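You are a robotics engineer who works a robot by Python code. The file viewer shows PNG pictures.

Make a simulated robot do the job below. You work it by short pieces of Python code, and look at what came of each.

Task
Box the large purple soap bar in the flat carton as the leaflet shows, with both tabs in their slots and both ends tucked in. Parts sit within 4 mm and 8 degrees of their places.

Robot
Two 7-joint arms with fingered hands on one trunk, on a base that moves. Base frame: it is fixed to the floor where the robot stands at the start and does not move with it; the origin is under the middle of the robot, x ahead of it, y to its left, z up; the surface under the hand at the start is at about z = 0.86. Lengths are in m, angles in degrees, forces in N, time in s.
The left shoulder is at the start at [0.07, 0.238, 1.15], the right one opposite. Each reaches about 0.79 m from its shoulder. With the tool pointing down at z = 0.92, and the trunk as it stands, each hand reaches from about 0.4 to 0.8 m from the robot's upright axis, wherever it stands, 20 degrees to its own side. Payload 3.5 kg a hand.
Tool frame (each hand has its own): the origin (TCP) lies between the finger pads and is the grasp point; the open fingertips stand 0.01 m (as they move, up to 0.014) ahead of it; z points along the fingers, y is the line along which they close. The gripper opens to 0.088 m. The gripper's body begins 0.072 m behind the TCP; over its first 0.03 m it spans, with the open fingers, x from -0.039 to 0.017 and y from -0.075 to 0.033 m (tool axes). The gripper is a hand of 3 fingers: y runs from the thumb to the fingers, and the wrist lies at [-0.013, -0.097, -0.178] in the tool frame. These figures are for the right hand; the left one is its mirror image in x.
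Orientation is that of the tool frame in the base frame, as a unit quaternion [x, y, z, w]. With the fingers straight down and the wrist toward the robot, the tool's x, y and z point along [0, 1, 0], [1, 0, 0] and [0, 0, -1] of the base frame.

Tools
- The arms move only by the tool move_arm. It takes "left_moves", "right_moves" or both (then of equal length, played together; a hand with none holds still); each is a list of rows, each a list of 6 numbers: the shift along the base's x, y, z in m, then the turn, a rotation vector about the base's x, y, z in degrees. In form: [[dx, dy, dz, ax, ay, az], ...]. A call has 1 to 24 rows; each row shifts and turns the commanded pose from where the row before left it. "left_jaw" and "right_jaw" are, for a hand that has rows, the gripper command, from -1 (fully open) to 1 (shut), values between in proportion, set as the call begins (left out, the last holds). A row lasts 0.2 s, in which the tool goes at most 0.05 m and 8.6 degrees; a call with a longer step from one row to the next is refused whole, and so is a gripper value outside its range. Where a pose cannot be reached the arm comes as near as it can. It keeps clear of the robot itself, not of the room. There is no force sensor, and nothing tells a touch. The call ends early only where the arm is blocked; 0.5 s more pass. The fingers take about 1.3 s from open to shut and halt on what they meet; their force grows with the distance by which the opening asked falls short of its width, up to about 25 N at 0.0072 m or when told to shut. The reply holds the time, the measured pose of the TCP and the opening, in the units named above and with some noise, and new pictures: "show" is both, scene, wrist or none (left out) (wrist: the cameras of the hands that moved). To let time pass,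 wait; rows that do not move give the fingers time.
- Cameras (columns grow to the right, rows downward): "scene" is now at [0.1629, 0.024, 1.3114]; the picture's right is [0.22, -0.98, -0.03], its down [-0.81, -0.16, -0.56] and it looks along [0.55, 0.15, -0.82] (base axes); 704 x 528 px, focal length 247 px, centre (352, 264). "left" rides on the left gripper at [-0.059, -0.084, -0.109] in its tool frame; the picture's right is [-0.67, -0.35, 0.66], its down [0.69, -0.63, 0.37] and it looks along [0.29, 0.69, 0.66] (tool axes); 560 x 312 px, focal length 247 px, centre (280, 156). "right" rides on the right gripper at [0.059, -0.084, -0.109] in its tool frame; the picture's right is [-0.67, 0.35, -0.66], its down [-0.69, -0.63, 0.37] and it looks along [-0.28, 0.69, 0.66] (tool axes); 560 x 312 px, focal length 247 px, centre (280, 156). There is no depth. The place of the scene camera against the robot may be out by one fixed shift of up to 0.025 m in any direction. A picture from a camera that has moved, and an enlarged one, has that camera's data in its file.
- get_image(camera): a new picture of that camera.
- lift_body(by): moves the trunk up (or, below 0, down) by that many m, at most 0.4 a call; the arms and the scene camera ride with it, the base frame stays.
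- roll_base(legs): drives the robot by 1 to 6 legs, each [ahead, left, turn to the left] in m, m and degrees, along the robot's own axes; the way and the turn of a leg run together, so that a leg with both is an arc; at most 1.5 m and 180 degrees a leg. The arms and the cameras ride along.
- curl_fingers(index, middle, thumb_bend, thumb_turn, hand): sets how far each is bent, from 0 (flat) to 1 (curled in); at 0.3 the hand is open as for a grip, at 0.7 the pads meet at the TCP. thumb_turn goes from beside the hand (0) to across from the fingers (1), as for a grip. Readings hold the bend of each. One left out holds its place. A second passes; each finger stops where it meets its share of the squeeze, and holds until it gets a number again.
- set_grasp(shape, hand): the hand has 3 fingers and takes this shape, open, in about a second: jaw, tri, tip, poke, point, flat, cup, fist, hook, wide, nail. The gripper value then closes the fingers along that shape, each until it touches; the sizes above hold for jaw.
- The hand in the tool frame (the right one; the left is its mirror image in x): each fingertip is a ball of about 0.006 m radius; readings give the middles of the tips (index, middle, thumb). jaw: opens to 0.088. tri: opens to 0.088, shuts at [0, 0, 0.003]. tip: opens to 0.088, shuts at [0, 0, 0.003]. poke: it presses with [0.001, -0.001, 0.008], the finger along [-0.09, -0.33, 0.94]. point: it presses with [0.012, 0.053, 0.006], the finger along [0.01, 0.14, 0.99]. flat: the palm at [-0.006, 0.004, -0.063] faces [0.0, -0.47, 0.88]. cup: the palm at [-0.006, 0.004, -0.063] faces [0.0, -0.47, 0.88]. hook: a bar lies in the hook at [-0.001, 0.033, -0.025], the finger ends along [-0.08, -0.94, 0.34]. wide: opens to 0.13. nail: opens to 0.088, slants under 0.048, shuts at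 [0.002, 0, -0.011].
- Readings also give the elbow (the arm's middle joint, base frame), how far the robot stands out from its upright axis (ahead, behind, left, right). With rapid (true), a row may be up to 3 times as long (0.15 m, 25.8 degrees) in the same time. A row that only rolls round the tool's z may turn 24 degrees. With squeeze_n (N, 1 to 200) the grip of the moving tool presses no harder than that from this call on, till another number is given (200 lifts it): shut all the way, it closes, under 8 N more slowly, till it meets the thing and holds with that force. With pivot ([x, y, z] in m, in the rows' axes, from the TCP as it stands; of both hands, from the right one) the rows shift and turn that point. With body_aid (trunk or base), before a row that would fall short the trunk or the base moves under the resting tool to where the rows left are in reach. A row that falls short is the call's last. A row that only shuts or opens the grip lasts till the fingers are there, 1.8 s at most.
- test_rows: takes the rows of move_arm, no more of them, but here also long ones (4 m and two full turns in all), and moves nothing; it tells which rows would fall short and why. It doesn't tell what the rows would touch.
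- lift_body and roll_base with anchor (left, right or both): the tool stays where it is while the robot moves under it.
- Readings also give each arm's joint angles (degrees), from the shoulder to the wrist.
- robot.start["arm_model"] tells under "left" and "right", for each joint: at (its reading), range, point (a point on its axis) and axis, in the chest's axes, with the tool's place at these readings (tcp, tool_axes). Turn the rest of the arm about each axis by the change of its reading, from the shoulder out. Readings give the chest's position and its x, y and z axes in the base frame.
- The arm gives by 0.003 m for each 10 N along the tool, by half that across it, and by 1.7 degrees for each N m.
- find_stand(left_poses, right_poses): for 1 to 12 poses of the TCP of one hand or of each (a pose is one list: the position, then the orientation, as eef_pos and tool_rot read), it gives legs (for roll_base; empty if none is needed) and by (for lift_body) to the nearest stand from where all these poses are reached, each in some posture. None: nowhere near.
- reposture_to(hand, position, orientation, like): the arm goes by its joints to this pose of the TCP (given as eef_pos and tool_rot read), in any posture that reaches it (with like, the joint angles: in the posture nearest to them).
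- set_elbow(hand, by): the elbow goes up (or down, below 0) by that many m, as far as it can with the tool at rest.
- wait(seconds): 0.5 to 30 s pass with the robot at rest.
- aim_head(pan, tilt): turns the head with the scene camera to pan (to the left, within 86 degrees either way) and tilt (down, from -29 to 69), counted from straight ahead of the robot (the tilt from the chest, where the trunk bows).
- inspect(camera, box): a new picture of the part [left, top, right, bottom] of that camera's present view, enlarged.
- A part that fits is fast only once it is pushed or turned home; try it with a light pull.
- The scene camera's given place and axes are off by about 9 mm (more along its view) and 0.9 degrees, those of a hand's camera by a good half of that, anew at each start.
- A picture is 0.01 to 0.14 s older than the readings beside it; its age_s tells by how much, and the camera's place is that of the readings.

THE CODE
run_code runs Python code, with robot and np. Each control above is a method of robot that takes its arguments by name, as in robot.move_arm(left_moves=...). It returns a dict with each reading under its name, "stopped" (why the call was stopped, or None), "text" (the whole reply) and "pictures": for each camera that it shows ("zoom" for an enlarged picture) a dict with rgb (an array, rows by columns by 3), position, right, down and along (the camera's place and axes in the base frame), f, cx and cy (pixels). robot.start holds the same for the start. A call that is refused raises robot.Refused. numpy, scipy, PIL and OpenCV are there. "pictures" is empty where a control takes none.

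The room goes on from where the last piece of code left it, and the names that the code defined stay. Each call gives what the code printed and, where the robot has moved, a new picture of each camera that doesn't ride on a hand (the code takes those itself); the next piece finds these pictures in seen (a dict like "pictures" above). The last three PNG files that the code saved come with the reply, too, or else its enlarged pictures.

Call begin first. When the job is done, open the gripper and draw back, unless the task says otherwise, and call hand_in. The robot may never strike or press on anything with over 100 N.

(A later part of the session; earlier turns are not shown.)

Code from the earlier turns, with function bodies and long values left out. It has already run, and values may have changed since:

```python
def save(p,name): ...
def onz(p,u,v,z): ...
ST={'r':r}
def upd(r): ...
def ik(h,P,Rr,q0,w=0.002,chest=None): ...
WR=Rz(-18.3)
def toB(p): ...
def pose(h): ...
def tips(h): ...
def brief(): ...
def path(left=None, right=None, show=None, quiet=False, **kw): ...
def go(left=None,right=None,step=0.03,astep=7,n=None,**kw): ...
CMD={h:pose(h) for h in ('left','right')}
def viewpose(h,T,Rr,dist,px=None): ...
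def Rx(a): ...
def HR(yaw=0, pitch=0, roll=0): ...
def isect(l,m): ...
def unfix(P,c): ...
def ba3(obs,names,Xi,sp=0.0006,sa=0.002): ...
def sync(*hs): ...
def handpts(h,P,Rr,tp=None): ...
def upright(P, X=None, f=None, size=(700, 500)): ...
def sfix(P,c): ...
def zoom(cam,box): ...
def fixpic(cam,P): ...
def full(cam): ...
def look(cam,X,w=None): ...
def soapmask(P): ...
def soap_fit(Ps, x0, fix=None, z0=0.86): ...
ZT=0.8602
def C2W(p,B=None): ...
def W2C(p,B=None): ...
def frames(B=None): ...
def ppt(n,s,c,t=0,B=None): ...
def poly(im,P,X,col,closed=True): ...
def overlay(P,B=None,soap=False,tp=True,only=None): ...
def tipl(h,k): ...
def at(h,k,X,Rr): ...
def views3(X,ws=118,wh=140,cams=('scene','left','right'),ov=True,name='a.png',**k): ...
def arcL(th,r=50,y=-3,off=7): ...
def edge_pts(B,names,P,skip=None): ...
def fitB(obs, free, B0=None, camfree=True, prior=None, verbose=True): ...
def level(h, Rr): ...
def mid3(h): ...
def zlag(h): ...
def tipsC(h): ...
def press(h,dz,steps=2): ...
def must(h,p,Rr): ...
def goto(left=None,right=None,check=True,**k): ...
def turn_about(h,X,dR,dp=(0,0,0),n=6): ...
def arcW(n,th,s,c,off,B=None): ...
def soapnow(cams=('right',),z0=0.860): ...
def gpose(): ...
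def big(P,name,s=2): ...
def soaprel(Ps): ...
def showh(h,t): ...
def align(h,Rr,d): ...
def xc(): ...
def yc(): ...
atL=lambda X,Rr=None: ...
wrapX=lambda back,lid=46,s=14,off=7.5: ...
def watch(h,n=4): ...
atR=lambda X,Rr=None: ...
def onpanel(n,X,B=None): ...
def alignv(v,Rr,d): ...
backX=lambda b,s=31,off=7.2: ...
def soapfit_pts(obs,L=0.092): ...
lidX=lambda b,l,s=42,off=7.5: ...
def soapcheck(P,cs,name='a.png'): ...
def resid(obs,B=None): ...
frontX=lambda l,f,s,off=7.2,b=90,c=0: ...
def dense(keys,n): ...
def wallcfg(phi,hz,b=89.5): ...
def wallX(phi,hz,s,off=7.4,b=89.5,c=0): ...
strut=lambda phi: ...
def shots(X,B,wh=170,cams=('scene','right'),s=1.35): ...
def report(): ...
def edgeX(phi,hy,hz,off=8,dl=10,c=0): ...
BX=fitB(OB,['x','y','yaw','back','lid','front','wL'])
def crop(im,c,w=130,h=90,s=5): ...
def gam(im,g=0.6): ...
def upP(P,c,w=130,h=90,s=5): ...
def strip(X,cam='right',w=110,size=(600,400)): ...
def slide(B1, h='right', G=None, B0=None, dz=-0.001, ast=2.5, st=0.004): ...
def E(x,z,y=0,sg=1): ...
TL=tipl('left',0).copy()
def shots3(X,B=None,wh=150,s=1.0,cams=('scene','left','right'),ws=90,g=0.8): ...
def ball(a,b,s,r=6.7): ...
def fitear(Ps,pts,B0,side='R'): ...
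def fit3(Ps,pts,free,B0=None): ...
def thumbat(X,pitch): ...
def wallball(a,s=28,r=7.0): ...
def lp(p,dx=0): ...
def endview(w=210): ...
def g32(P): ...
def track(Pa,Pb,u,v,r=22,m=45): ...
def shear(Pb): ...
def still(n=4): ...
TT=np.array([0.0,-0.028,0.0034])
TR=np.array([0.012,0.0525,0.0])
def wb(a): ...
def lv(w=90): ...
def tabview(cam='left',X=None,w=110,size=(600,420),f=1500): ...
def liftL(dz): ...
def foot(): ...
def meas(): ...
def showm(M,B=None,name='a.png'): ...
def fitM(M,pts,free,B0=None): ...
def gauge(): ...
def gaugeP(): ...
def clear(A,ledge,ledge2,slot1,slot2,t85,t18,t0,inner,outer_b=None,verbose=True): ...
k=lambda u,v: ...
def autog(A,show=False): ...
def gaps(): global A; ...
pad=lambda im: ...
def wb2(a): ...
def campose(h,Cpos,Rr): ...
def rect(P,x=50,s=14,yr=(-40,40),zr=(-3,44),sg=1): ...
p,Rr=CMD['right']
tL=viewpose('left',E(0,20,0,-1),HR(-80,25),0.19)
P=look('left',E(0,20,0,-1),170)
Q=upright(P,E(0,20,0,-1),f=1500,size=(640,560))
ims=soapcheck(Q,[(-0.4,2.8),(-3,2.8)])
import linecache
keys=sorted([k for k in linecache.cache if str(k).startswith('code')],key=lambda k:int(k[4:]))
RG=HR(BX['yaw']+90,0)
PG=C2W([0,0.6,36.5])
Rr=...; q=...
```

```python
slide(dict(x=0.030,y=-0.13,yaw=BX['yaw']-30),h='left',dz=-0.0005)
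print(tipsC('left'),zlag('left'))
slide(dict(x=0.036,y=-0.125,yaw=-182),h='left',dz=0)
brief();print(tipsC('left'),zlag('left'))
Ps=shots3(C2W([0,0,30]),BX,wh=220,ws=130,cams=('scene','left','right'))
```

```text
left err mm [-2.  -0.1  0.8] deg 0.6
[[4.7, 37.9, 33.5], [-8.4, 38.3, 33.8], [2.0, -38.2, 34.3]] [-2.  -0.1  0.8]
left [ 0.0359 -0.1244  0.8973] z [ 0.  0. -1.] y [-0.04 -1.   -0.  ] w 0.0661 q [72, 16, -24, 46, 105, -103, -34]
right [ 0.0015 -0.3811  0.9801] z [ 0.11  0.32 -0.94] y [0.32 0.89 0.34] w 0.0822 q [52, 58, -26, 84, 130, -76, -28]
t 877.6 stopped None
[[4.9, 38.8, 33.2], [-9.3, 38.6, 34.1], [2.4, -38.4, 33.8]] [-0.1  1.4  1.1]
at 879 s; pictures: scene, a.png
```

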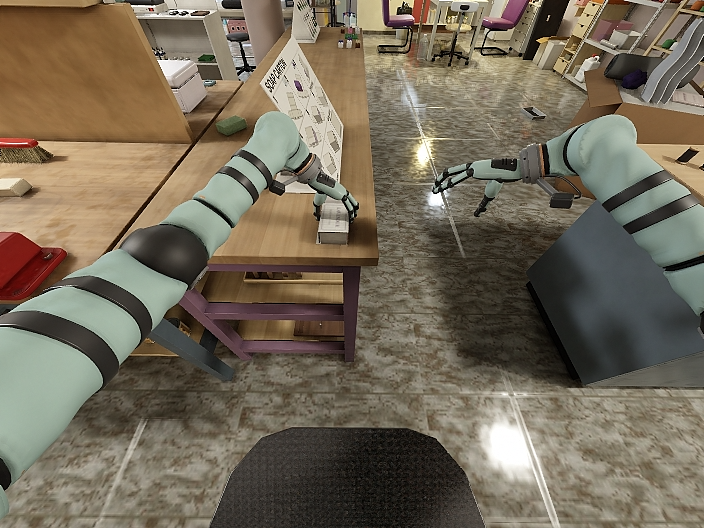

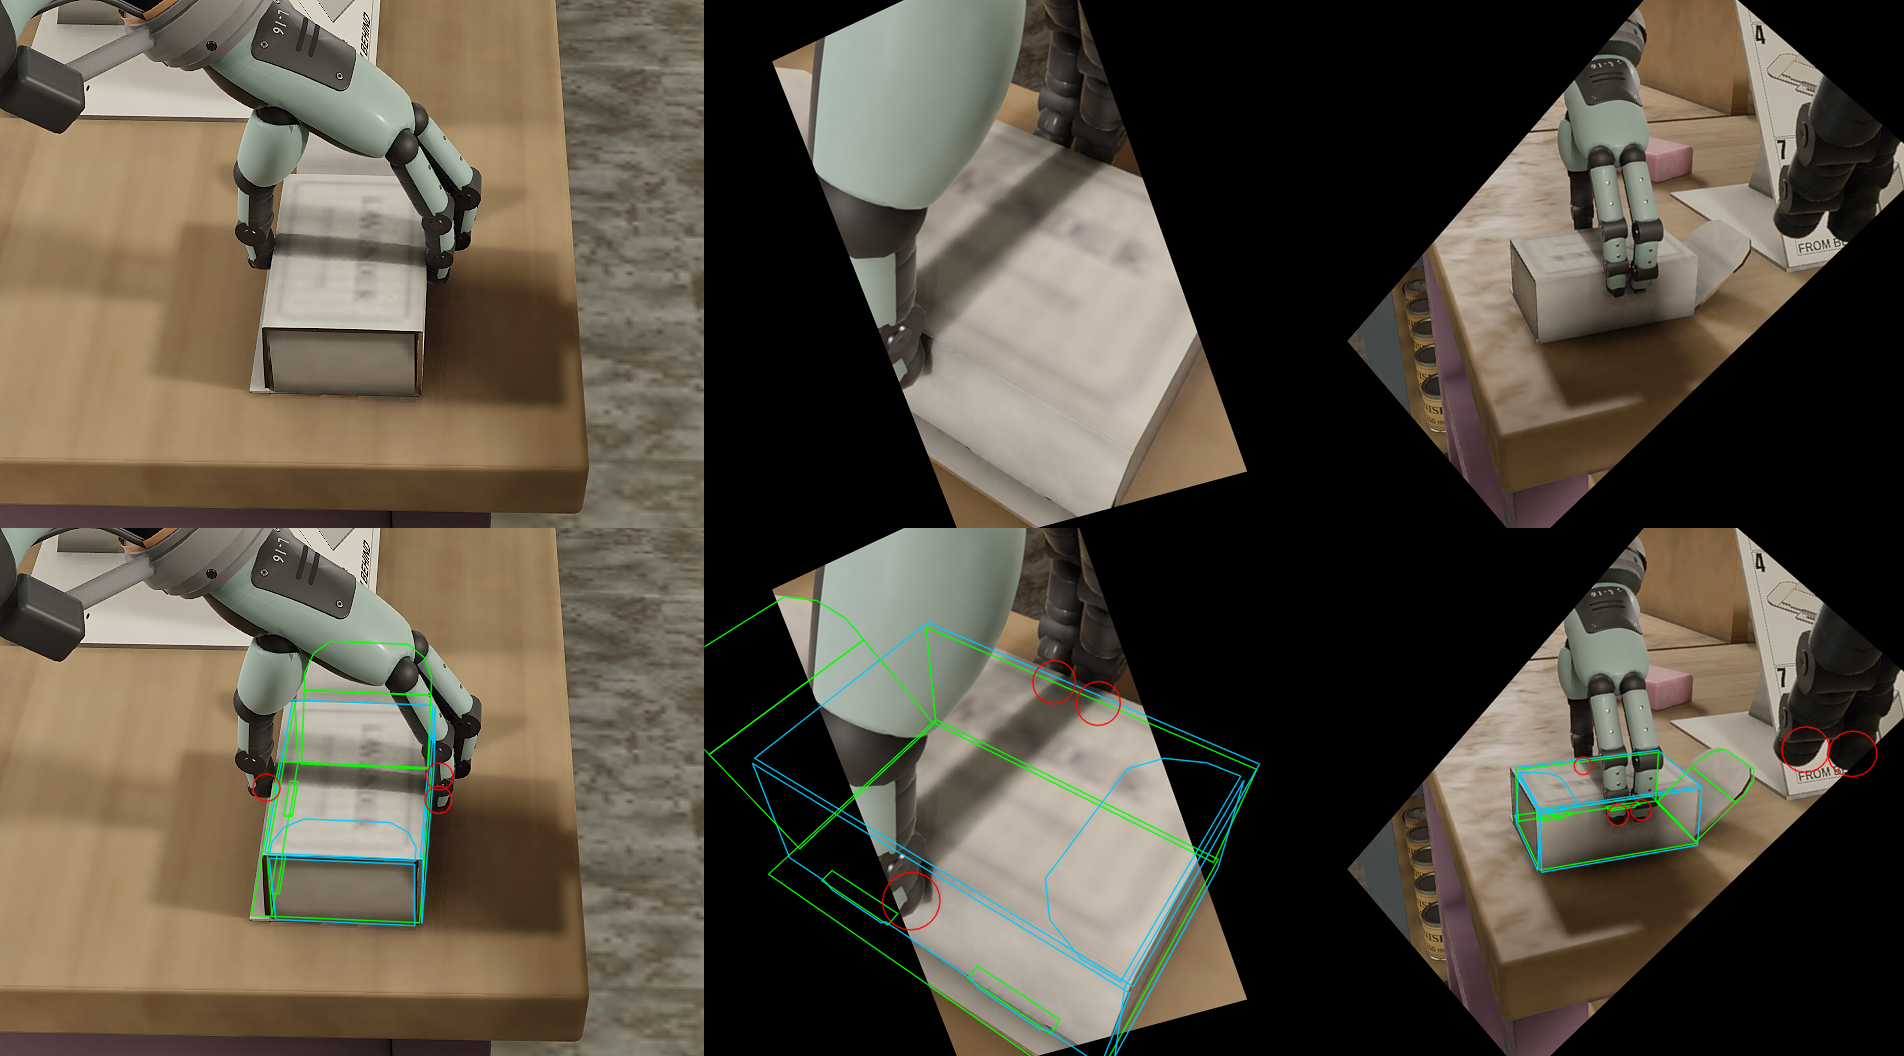

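```python
go(left=(CMD['left'][0]+[0,0,-0.001],None),n=2,quiet=True)
go(left=(None,None),n=6,left_jaw=-1.0,quiet=True)
go(left=(CMD['left'][0]+[0,0,0.06],None),step=0.01,quiet=True)
goto(left=(np.array([-0.02,0.05,0.98]),HR(-70,10)))
BX.update(yaw=BX['yaw']+360+1.0,y=BX['y']+0.002)
RG=HR(BX['yaw']-90,0);PG=C2W([0,0.6,36.5])
goto(right=(PG+[0,-0.03,0.08],RG));goto(right=(PG+[0,0,0.035],RG));brief();print(tipsC('right'))
q=ST['r']['right_joint angles']
for f in np.linspace(0,1,6):
    c=np.array([BX['x'],BX['y']])*(1-f)+f*np.array([0.025,-0.152]);Rr=HR(BX['yaw']-90-f*90,0)
    q,e,ea,el=ik('right',toB(np.r_[c,PG[2]]),WR*Rr,q);print(np.round(q),round(e,4),round(ea,1))
Ps=shots3(C2W([0,0,30]),BX,wh=220,ws=130)
```

```text
right err mm [0.5 1.3 1.4]
right err mm [-0.7  0.7  1.2]
left [-0.0192  0.0497  0.9792] z [ 0.06 -0.16 -0.98] y [ 0.33 -0.93  0.17] w 0.0872 q [50, 45, -10, 88, 119, -103, -9]
right [ 0.0353 -0.1229  0.9329] z [ 0.  0. -1.] y [0.02 1.   0.  ] w 0.0822 q [84, 16, -47, 42, 116, -86, -30]
t 896.2 stopped None
[[5.0, -49.8, 70.9], [-9.3, -50.2, 70.0], [0.9, 48.8, 71.7]]
[ 83.  12. -47.  35. 115. -83. -36.] 0.0 0.0
[ 77.  20. -52.  56. 101. -72. -10.] 0.0 0.0
[ 75.  24. -55.  68.  85. -68.  19.] 0.0 0.0
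[ 74.  25. -56.  75.  71. -74.  48.] 0.0 0.0
[ 74.  23. -56.  78.  63. -85.  74.] 0.0 0.0
[  74.   20.  -56.   78.   62. -100.   97.] 0.0 0.0
at 898 s; pictures: scene, a.png
```

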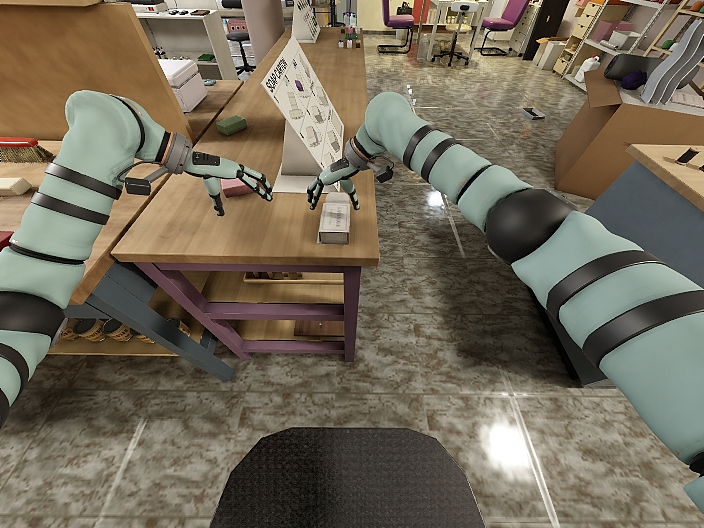

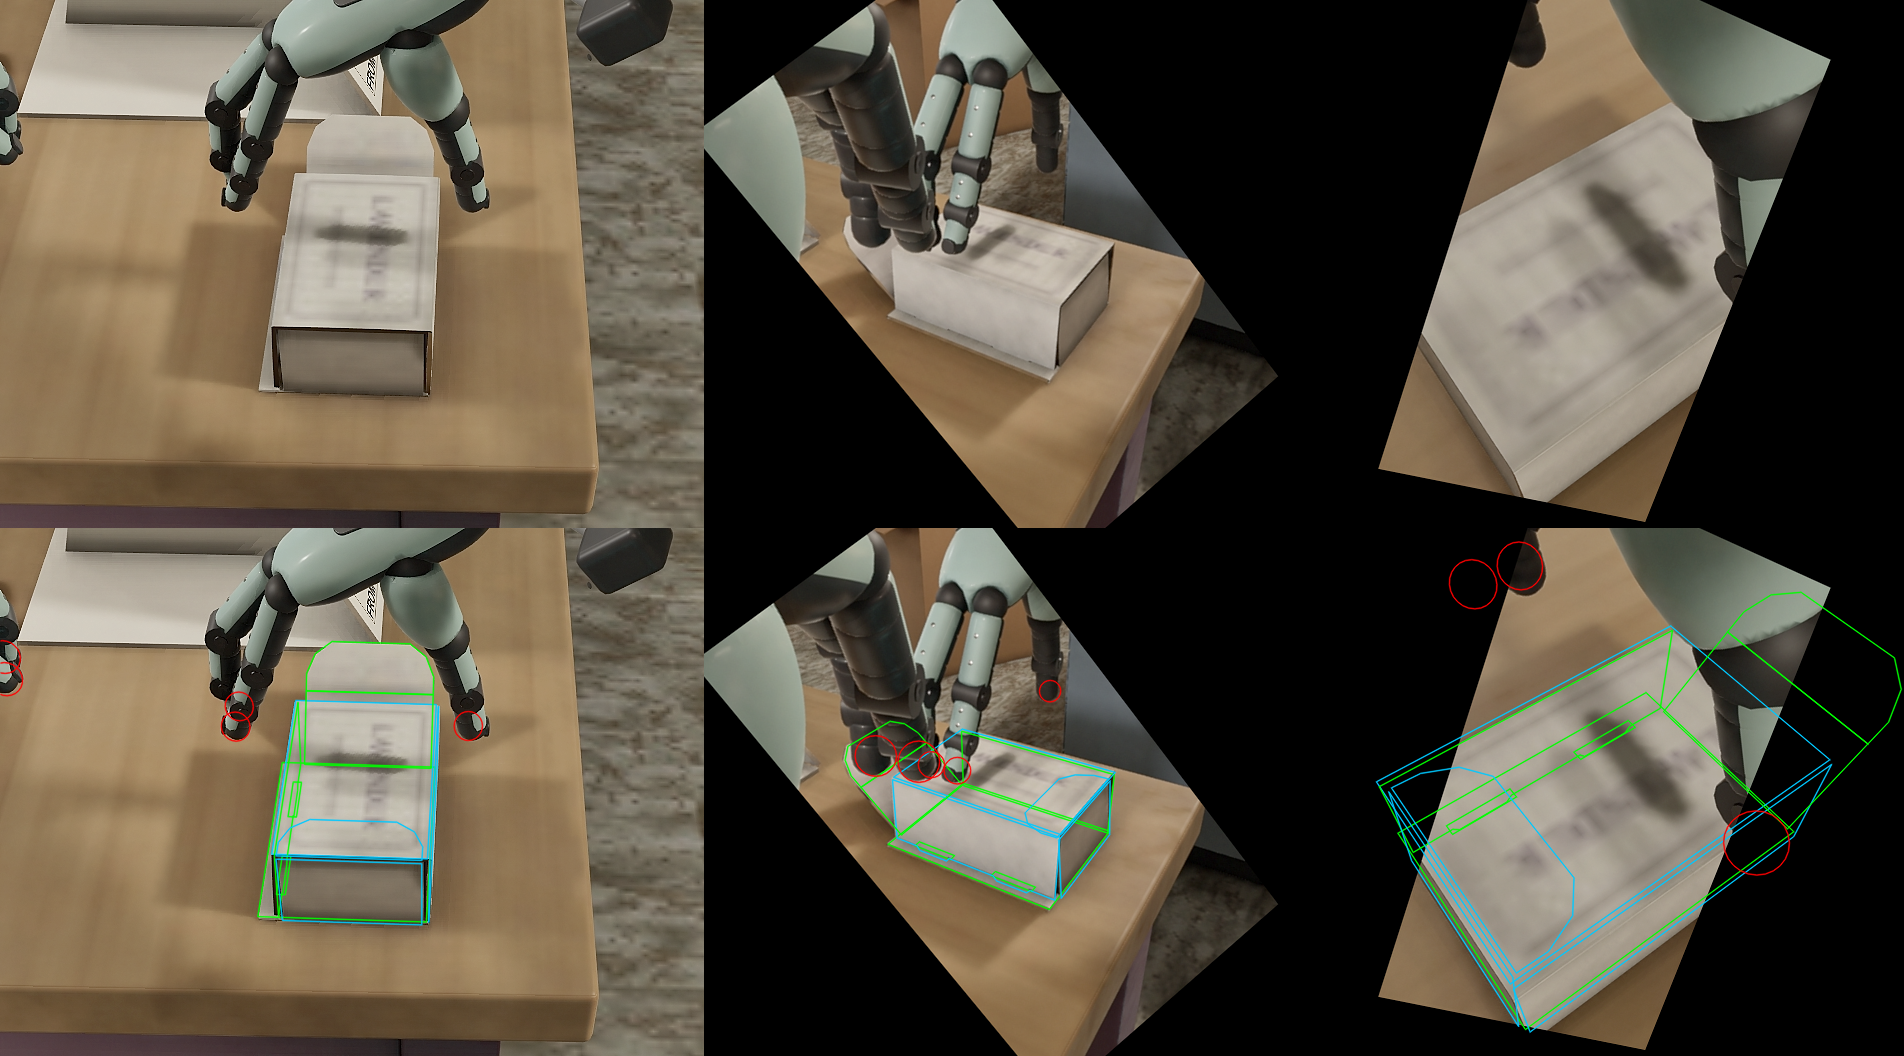

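```python
goto(right=(C2W([0,0.6,36.0]),RG),step=0.008);print(tipsC('right'))
r=go(right=(None,None),n=1,right_jaw=1.0,squeeze_n=6)
r=go(right=(None,None),n=8)
print(tipsC('right'),pose('right')[0])
slide(dict(x=0.030,y=-0.135,yaw=135),h='right',dz=-0.001)
print(tipsC('right'),zlag('right'))
slide(dict(x=0.025,y=-0.153,yaw=90),h='right',dz=-0.0005)
brief();print(tipsC('right'),zlag('right'))
Ps=shots3(C2W([-10,0,25]),BX,wh=220,ws=130)
```

```text
right err mm [-0.1  0.8 -1.9]
[[4.8, -49.8, 32.3], [-9.5, -50.3, 31.3], [-0.1, 48.7, 33.1]]
[[4.8, -36.9, 31.3], [-9.3, -36.9, 32.3], [0.4, 42.3, 31.5]] [ 0.0361 -0.1227  0.8945]
right err mm [-2.5  0.6 -0.9] deg 0.7
[[7.6, -33.0, 30.9], [-5.8, -34.0, 30.2], [1.0, 43.3, 31.3]] [-2.5  0.6 -0.9]
right err mm [-3.1  1.9  0.1] deg 0.7
left [-0.0193  0.0499  0.9793] z [ 0.06 -0.16 -0.98] y [ 0.33 -0.93  0.17] w 0.0872 q [50, 45, -10, 88, 119, -103, -9]
right [ 0.0213 -0.1511  0.8948] z [ 0.01  0.   -1.  ] y [1.   0.01 0.01] w 0.0649 q [80, 25, -67, 80, 67, -93, 101]
t 914.5 stopped None
[[7.3, -31.3, 31.4], [-6.1, -32.3, 30.6], [1.3, 45.3, 31.8]] [-3.1  1.9  0.1]
at 915 s; pictures: scene, a.png
```

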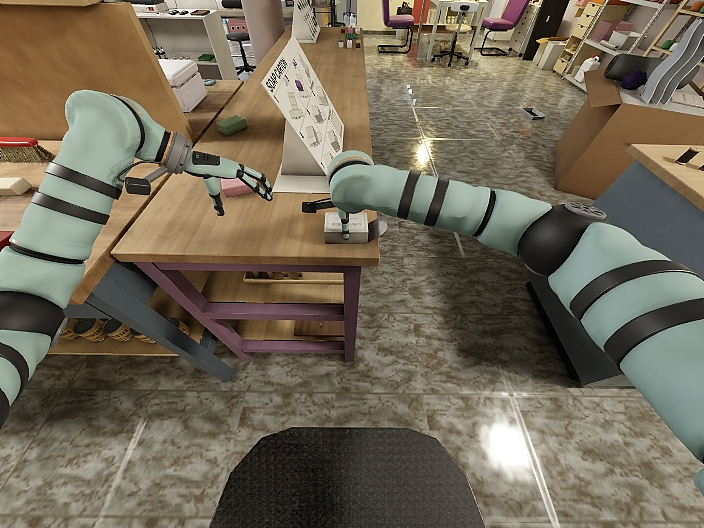

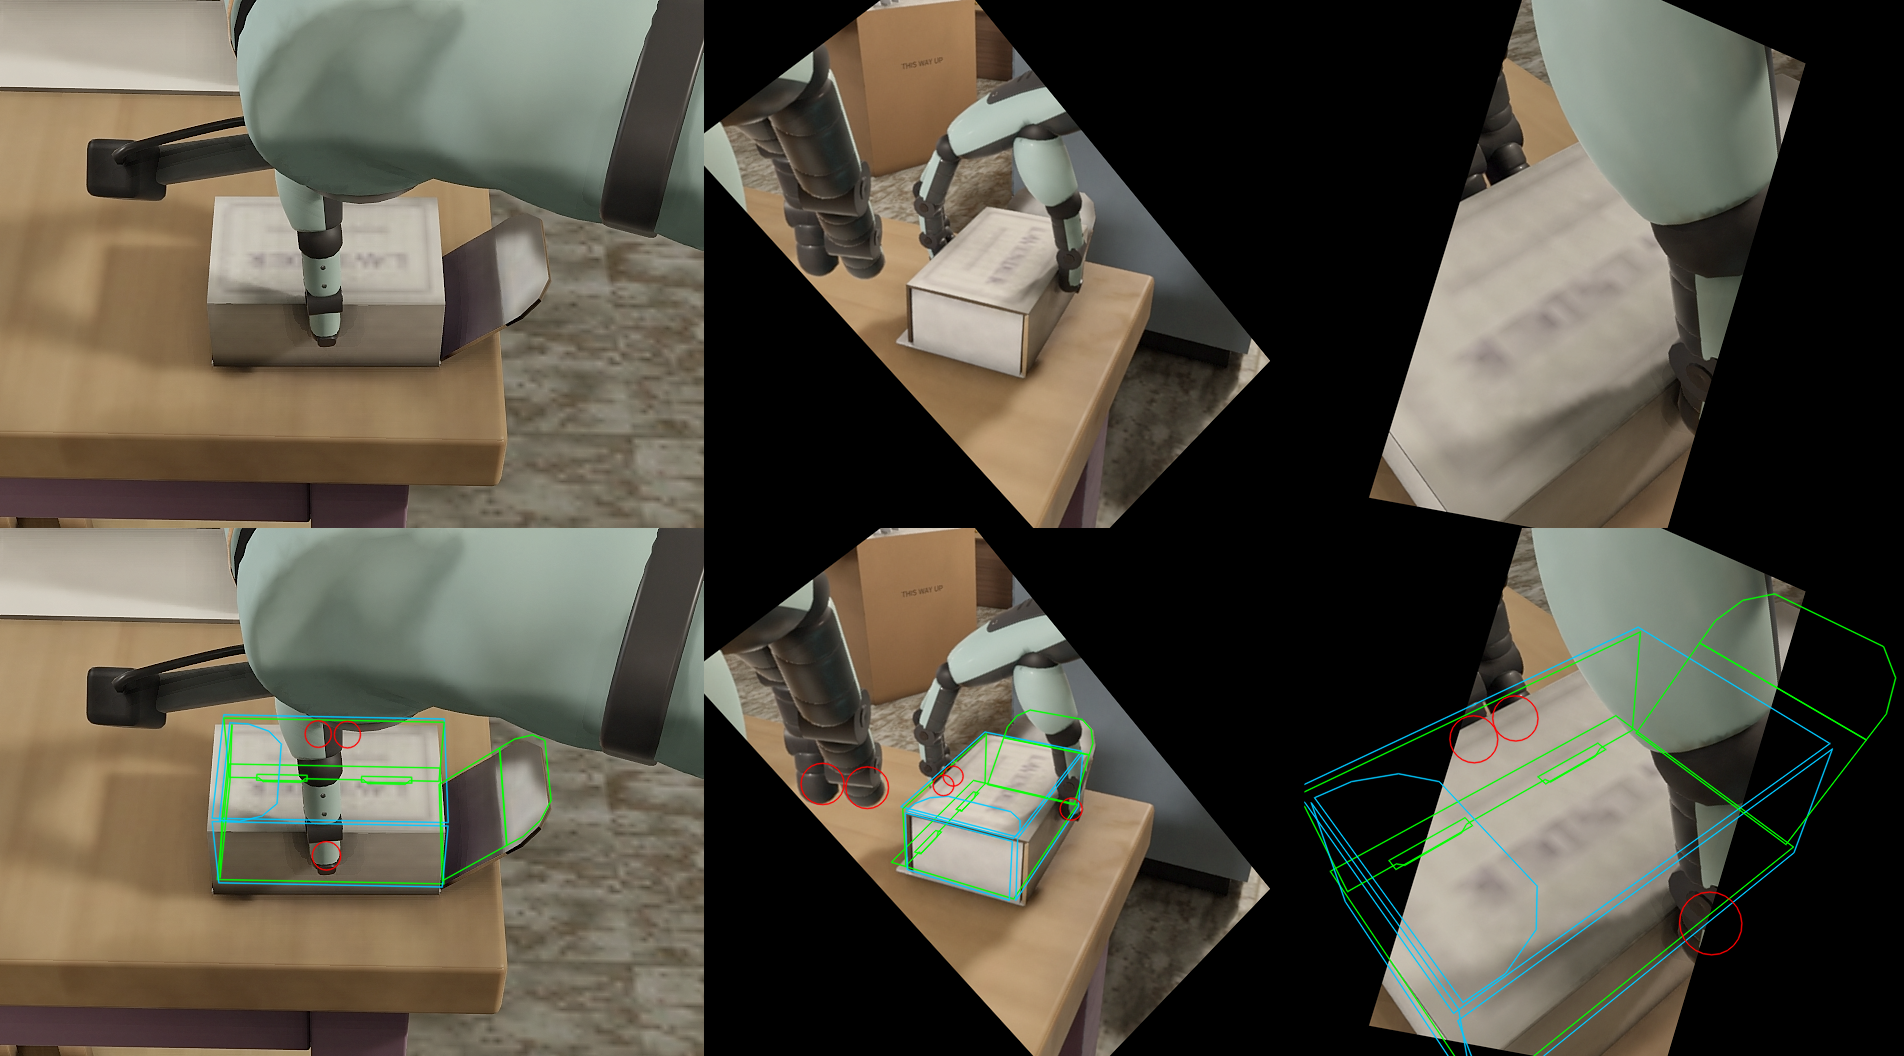

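```python
slide(dict(x=0.029,y=-0.156,yaw=89.5),h='right',dz=0)
print(tipsC('right'),zlag('right'))
go(right=(None,None),n=6,right_jaw=-1.0,quiet=True)
go(right=(CMD['right'][0]+[0,0,0.06],None),step=0.01,quiet=True)
goto(right=(np.array([0.02,-0.31,0.98]),HR(60,10)))
BX.update(x=0.023,y=-0.153,yaw=90.5)
Ps=shots3(C2W([-15,0,25]),BX,wh=200,ws=110)
```

```text
right err mm [-3.1  2.5 -1.1] deg 0.6
[[7.8, -31.1, 29.3], [-5.6, -32.2, 29.4], [2.0, 46.9, 30.3]] [-3.1  2.5 -1.1]
right err mm [-1.3  1.6  0.5]
at 928 s; pictures: scene, a.png
```

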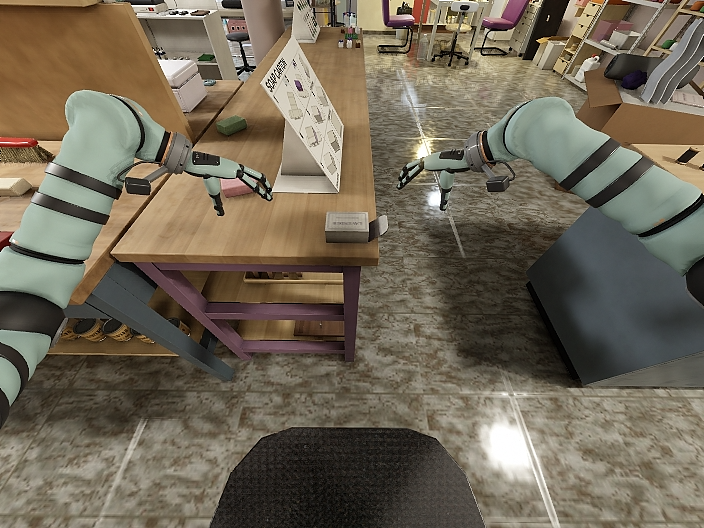

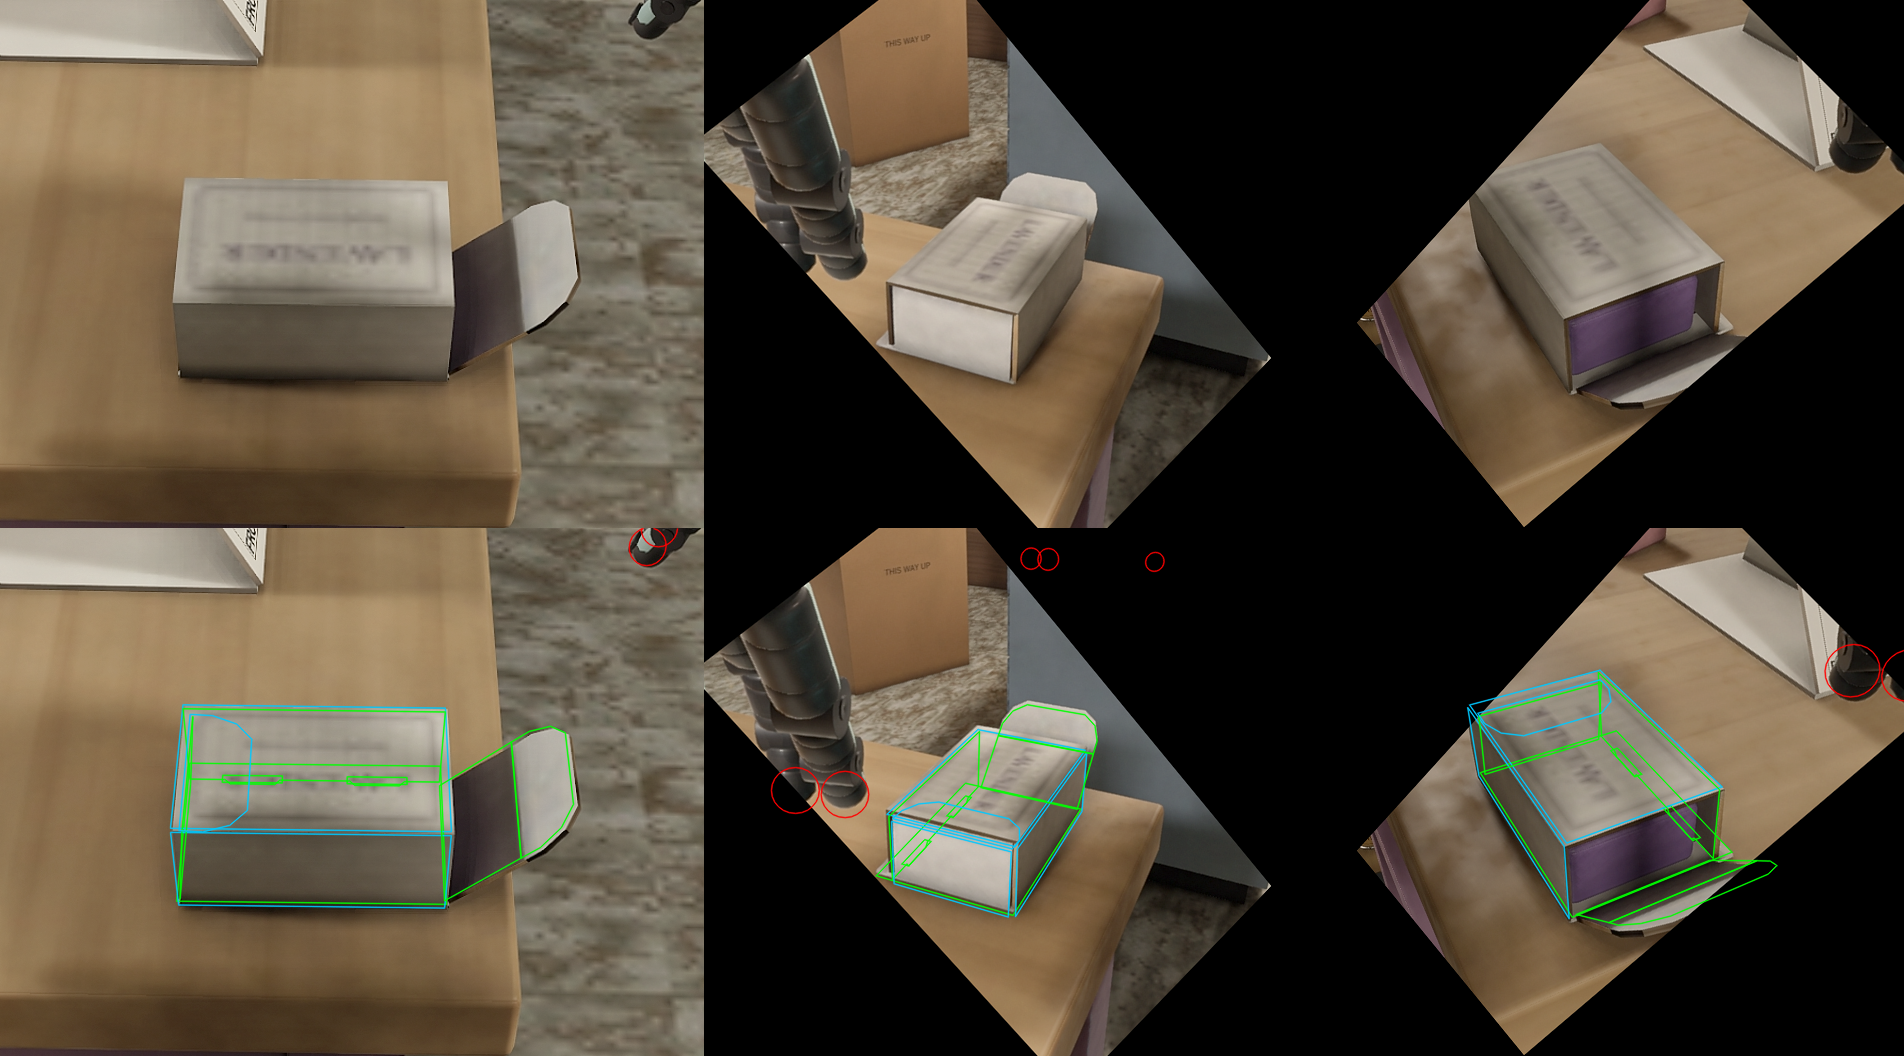

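```python
Bn=fit3(Ps,{'scene':[('lid',66.7,50,-1,185,178),('lid',66.7,-50,-1,448,181),('lid',-1,50,-1,173,302),('lid',-1,-50,-1,454,306),('tL',24,19,1,579,279),('tL',24,-19,1,568,206),('tL',0,31,1,525,329)],
 'left':[('lid',66.7,50,-1,886,281),('lid',-1,50,-1,1018,313),('lid',66.7,-50,-1,977,198),('base',-42,50.7,1,877,342)],
 'right':[('lid',-1,-50,-1,1563,319),('lid',66.7,-50,-1,1724,263),('lid',66.7,50,-1,1601,144),('base',-42,-50.7,1,1732,326)]},['x','y','yaw','wL'])
BX.update(Bn)
E0=E;xc0=xc;yc0=yc;tipsC0=tipsC
def E(x,z,y=0): return C2W([-(50.7+x),-y,z])      # end frame of the LEFT end: x outward, y away from the robot
def xc(): return -xc0()
def yc(): return -yc0()
def toE(p): c=W2C(p);return np.array([-c[0]-50.7,-c[1],c[2]])
def tipsE(h): return np.round([toE(t) for t in tips(h)],1).tolist()
def thumbat(X,pitch):
    Rr=HR(BX['yaw']-180,pitch);return (np.array(X)-Rr.apply(TT),Rr)
print(xc(),yc(),'edge',[toE(onz(Ps['scene'],u,v,ZT)).round(1) for u,v in [(511,380),(497,170)]])
upd(robot.set_grasp(shape='point',hand='left'));upd(robot.set_grasp(shape='point',hand='right'))
print(ST['r']['left_fingertips'],ST['r']['right_fingertips'],TL,TR)
RL=HR(-18,15);RR=HR(55,45)
goto(right=atR(E(130,30,-25)))
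goto(left=atL(E(16,100,-40)),right=atR(E(110,-5,-25)))
goto(left=atL(E(15,45,-24)),step=0.012)
print(tipsE('left'),tipsE('right'))
Ps=shots3(E(20,15,-10))
```

```text
{'x': 0.0226, 'y': -0.1544, 'yaw': 90.5, 'back': 89.3, 'lid': 90.7, 'front': 87.5, 'wR': 95.2, 'tR': 88.0, 'wL': 41.0, 'tL': -0.7} cam [ 0.  -0.2  0.1 -0.3  0.2 -1.1  0.3  0.   0.2] rms 1.21 max 4.5
[ 0.0082 -1.     -0.    ] [ 1.      0.0082 -0.    ] edge [array([ 23.3, -32.4,   0. ]), array([24.2, 86.5,  0. ])]
[[-0.0108, 0.0521, 0.0002], [0.0088, -0.0058, -0.048], [-0.0149, 0.0263, -0.0232]] [[0.0119, 0.0563, -0.0021], [-0.0076, -0.0073, -0.0424], [0.0151, 0.0277, -0.0214]] [-0.0125  0.0532 -0.0002] [0.012  0.0525 0.    ]
right err mm [-0.8 -0.5 -1.8]
left err mm [-1.5  0.9  0.9]
[[14.2, -24.0, 44.7], [-26.4, -82.6, 76.1], [8.1, -54.7, 60.6]] [[110.9, -23.2, -4.6], [183.1, -51.8, -13.2], [136.8, -46.7, -8.4]]
at 941 s; pictures: scene, a.png
```

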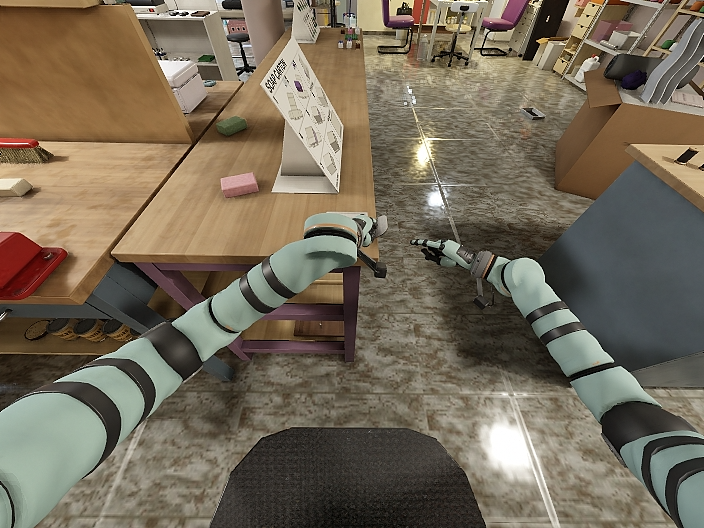

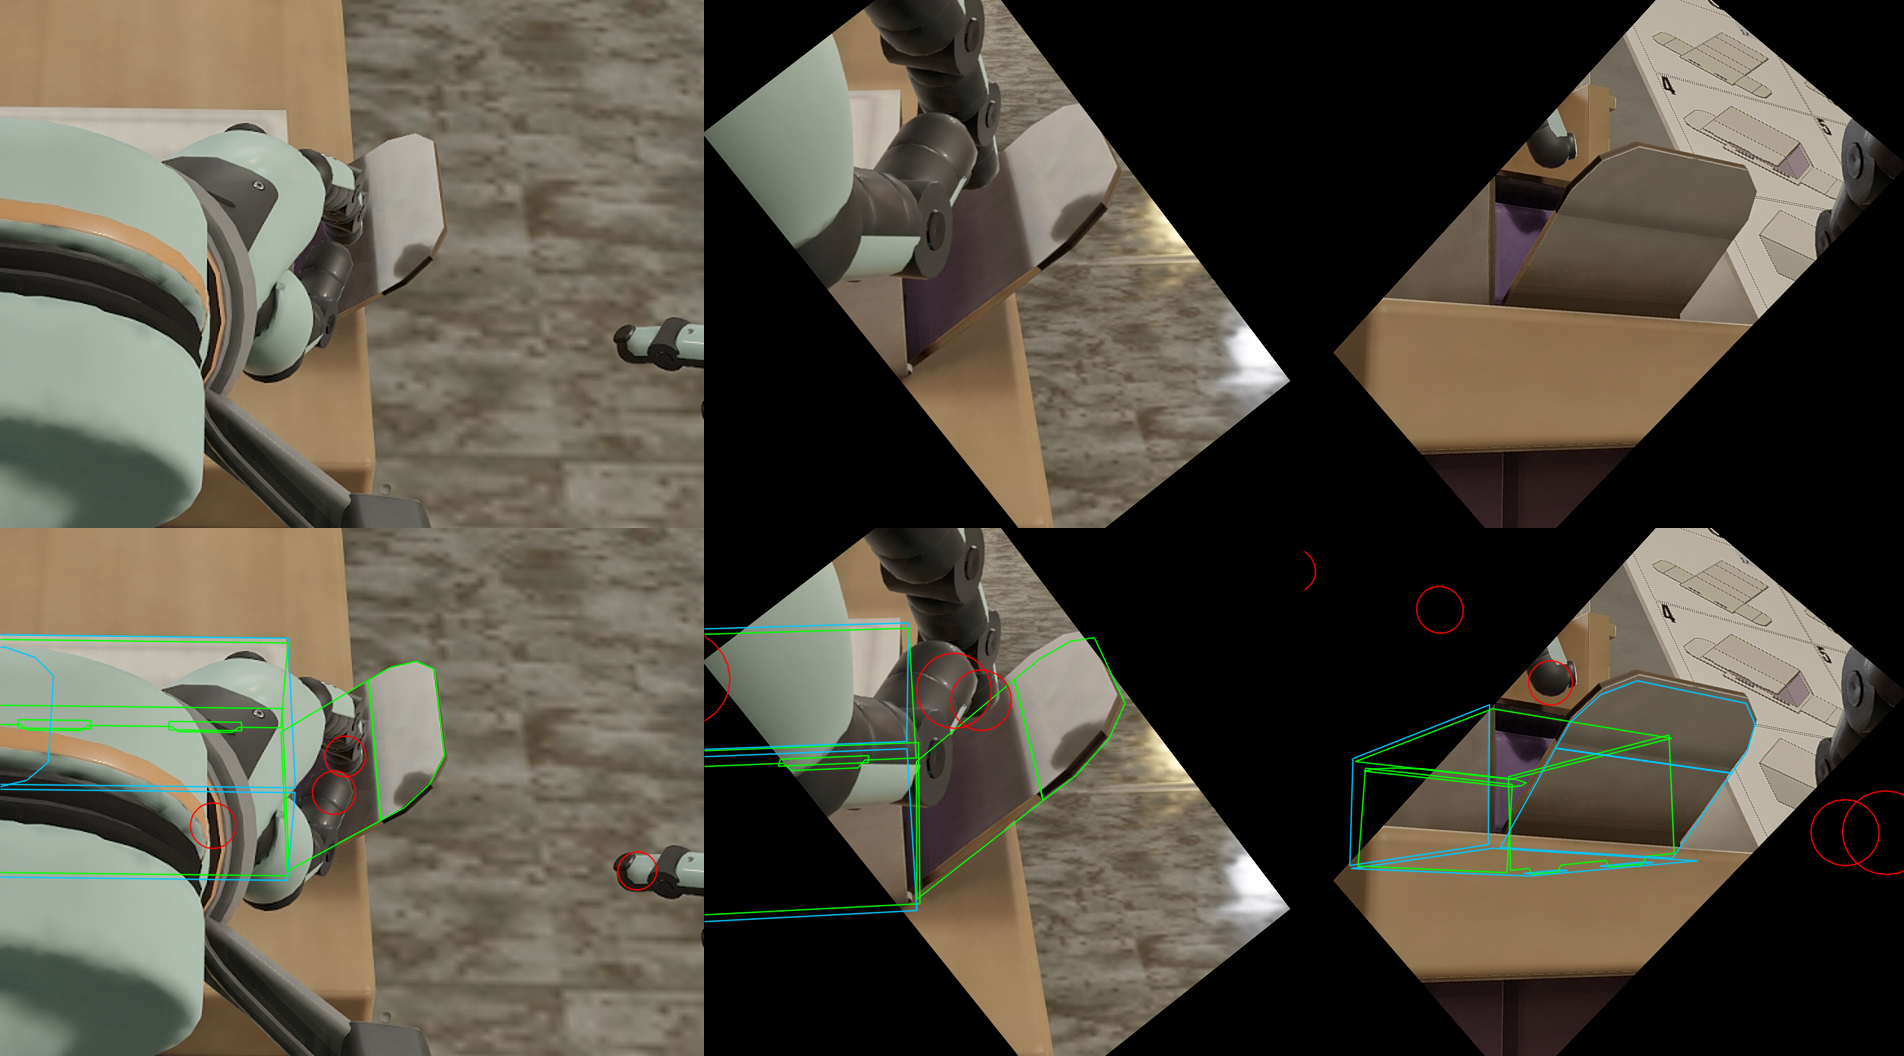

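```python
goto(left=atL(E(13,25,-23)),step=0.005);print(tipsE('left'))
path(left=[atL(E(x,z,-23)) for x,z in [(12.7,22),(12.7,20),(13,18),(13.3,16),(13.6,14),(13.8,12),(14,10),(14,8.5)]],quiet=True)
print(tipsE('left'),zlag('left'))
Ps=shots3(E(25,10,-10),dict(BX,wL=2))
```

```text
[[11.1, -23.0, 23.9], [-28.8, -81.8, 55.7], [5.4, -53.6, 40.0]]
[[14.1, -24.4, 9.9], [-27.6, -82.7, 40.4], [6.6, -54.5, 24.7]] [-0.7 -0.6  1. ]
at 945 s; pictures: scene, a.png
```

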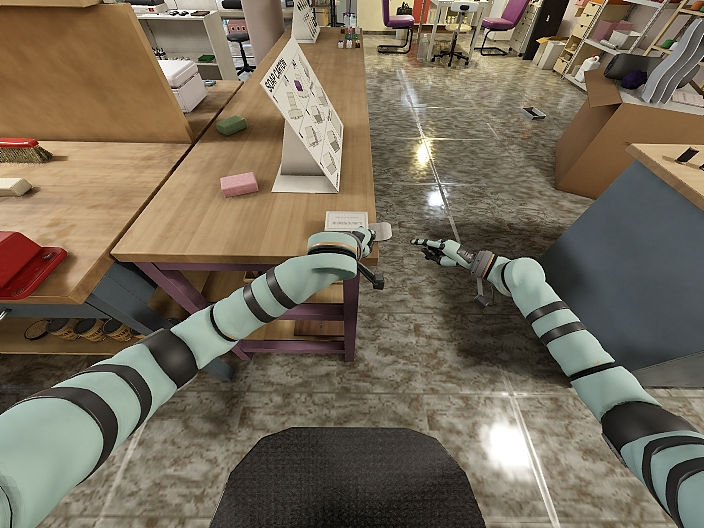

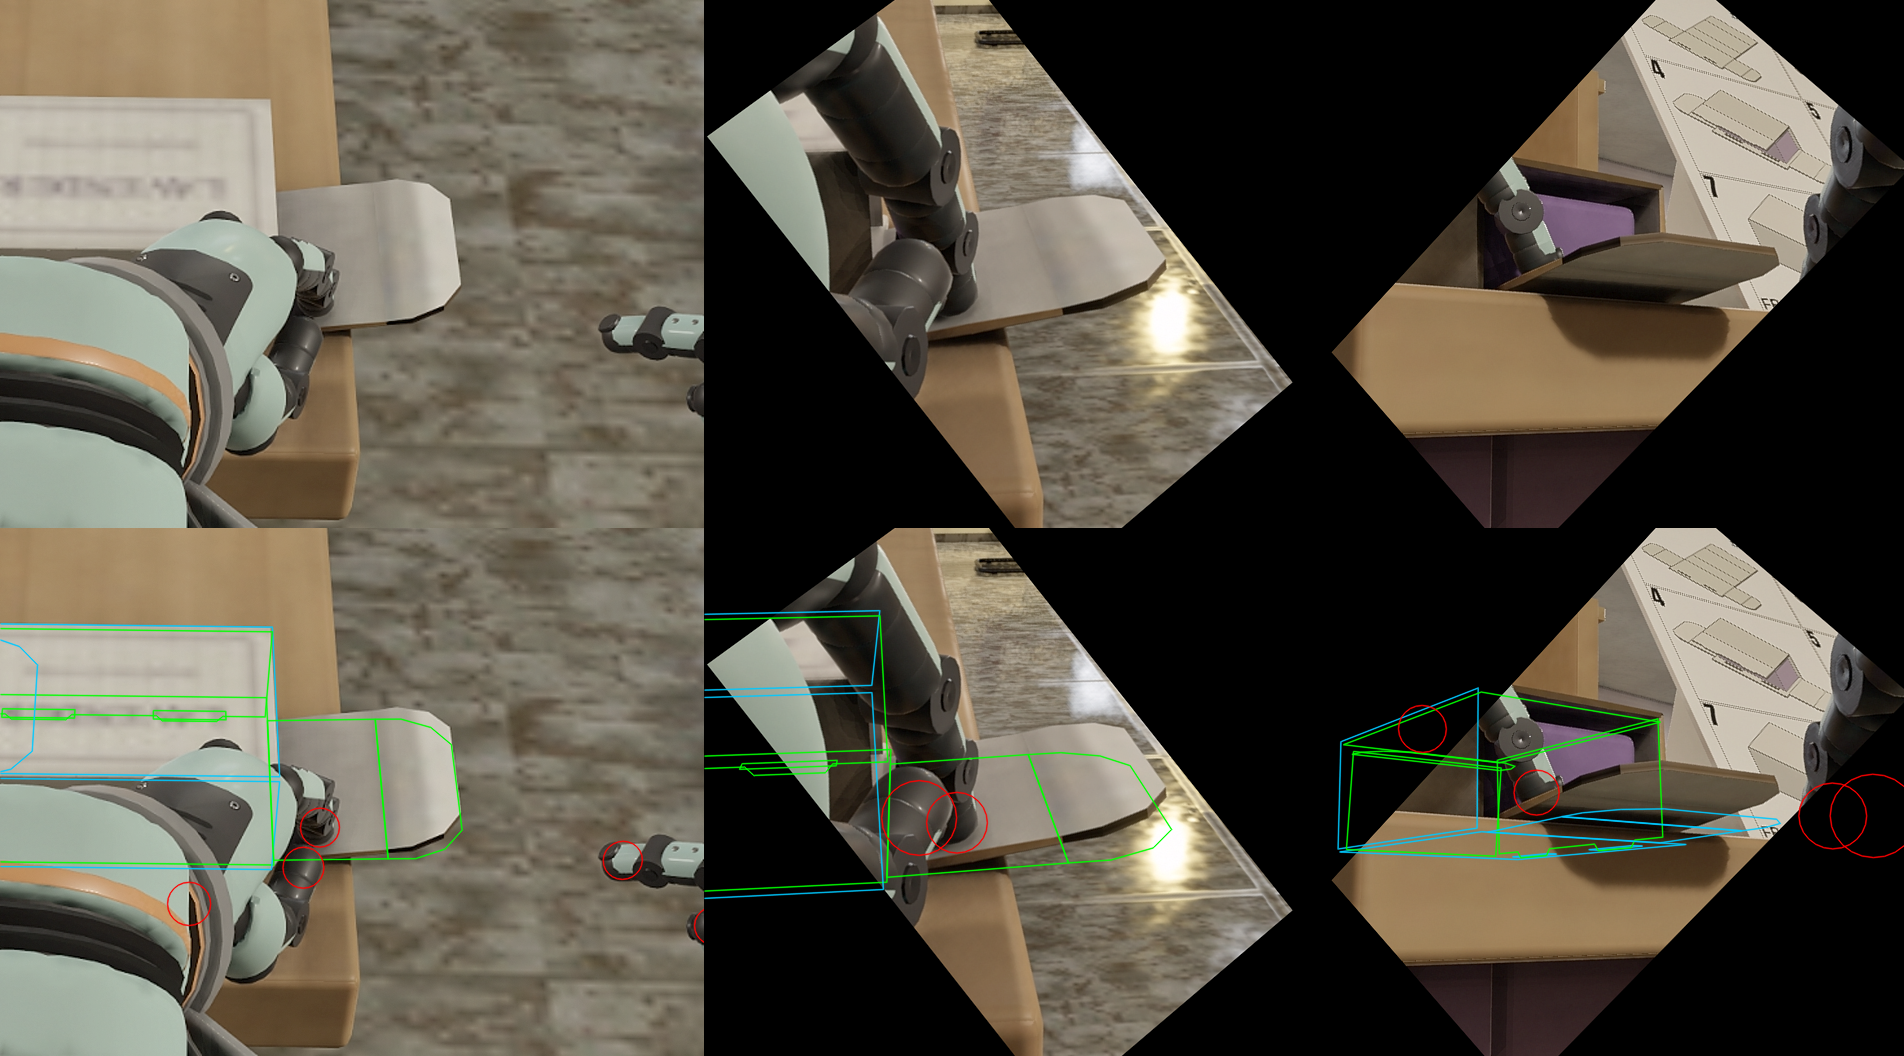

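```python
def press(h,dz,steps=2):
    p=CMD[h][0].copy()
    for i in range(1,steps+1):
        go(**{h:(p+[0,0,-dz*i/steps],None)},step=0.003,quiet=True);print(h,'lag',zlag(h),tipsE(h)[0 if True else 2],tipsE(h)[2])
press('left',0.006,steps=2)
YR=-13
goto(right=atR(E(70,-15,YR)),step=0.01);goto(right=atR(E(53,-15,YR)),step=0.006)
print(tipsE('right'))
path(right=[atR(E(53,z,YR)) for z in (-12,-9)]+[atR(E(*ball(0,b,s),YR)) for b,s in zip(range(0,61,6),np.linspace(17,15,11))])
print(tipsE('left'),tipsE('right'),zlag('left'),zlag('right'))
Ps=shots3(E(25,10,-10),dict(BX,wL=0,tL=60))
```

```text
left lag [ 0.2 -0.2  1.4] [13.2, -22.8, 5.9] [6.2, -53.6, 22.1]
left lag [-0.4 -0.2  2.4] [13.4, -23.1, 5.4] [6.4, -54.6, 20.2]
right err mm [0.5 0.8 1.5]
[[52.6, -11.3, -13.4], [124.7, -40.4, -21.6], [78.4, -35.0, -17.0]]
[[12.7, -22.0, 6.0], [-28.4, -82.0, 36.4], [5.9, -53.7, 21.3]] [[49.8, -10.8, 9.2], [121.8, -40.4, 2.3], [75.6, -34.8, 6.8]] [0.7 0.1 3.3] [ 0.6 -0.6 -0.3]
at 953 s; pictures: scene, a.png
```

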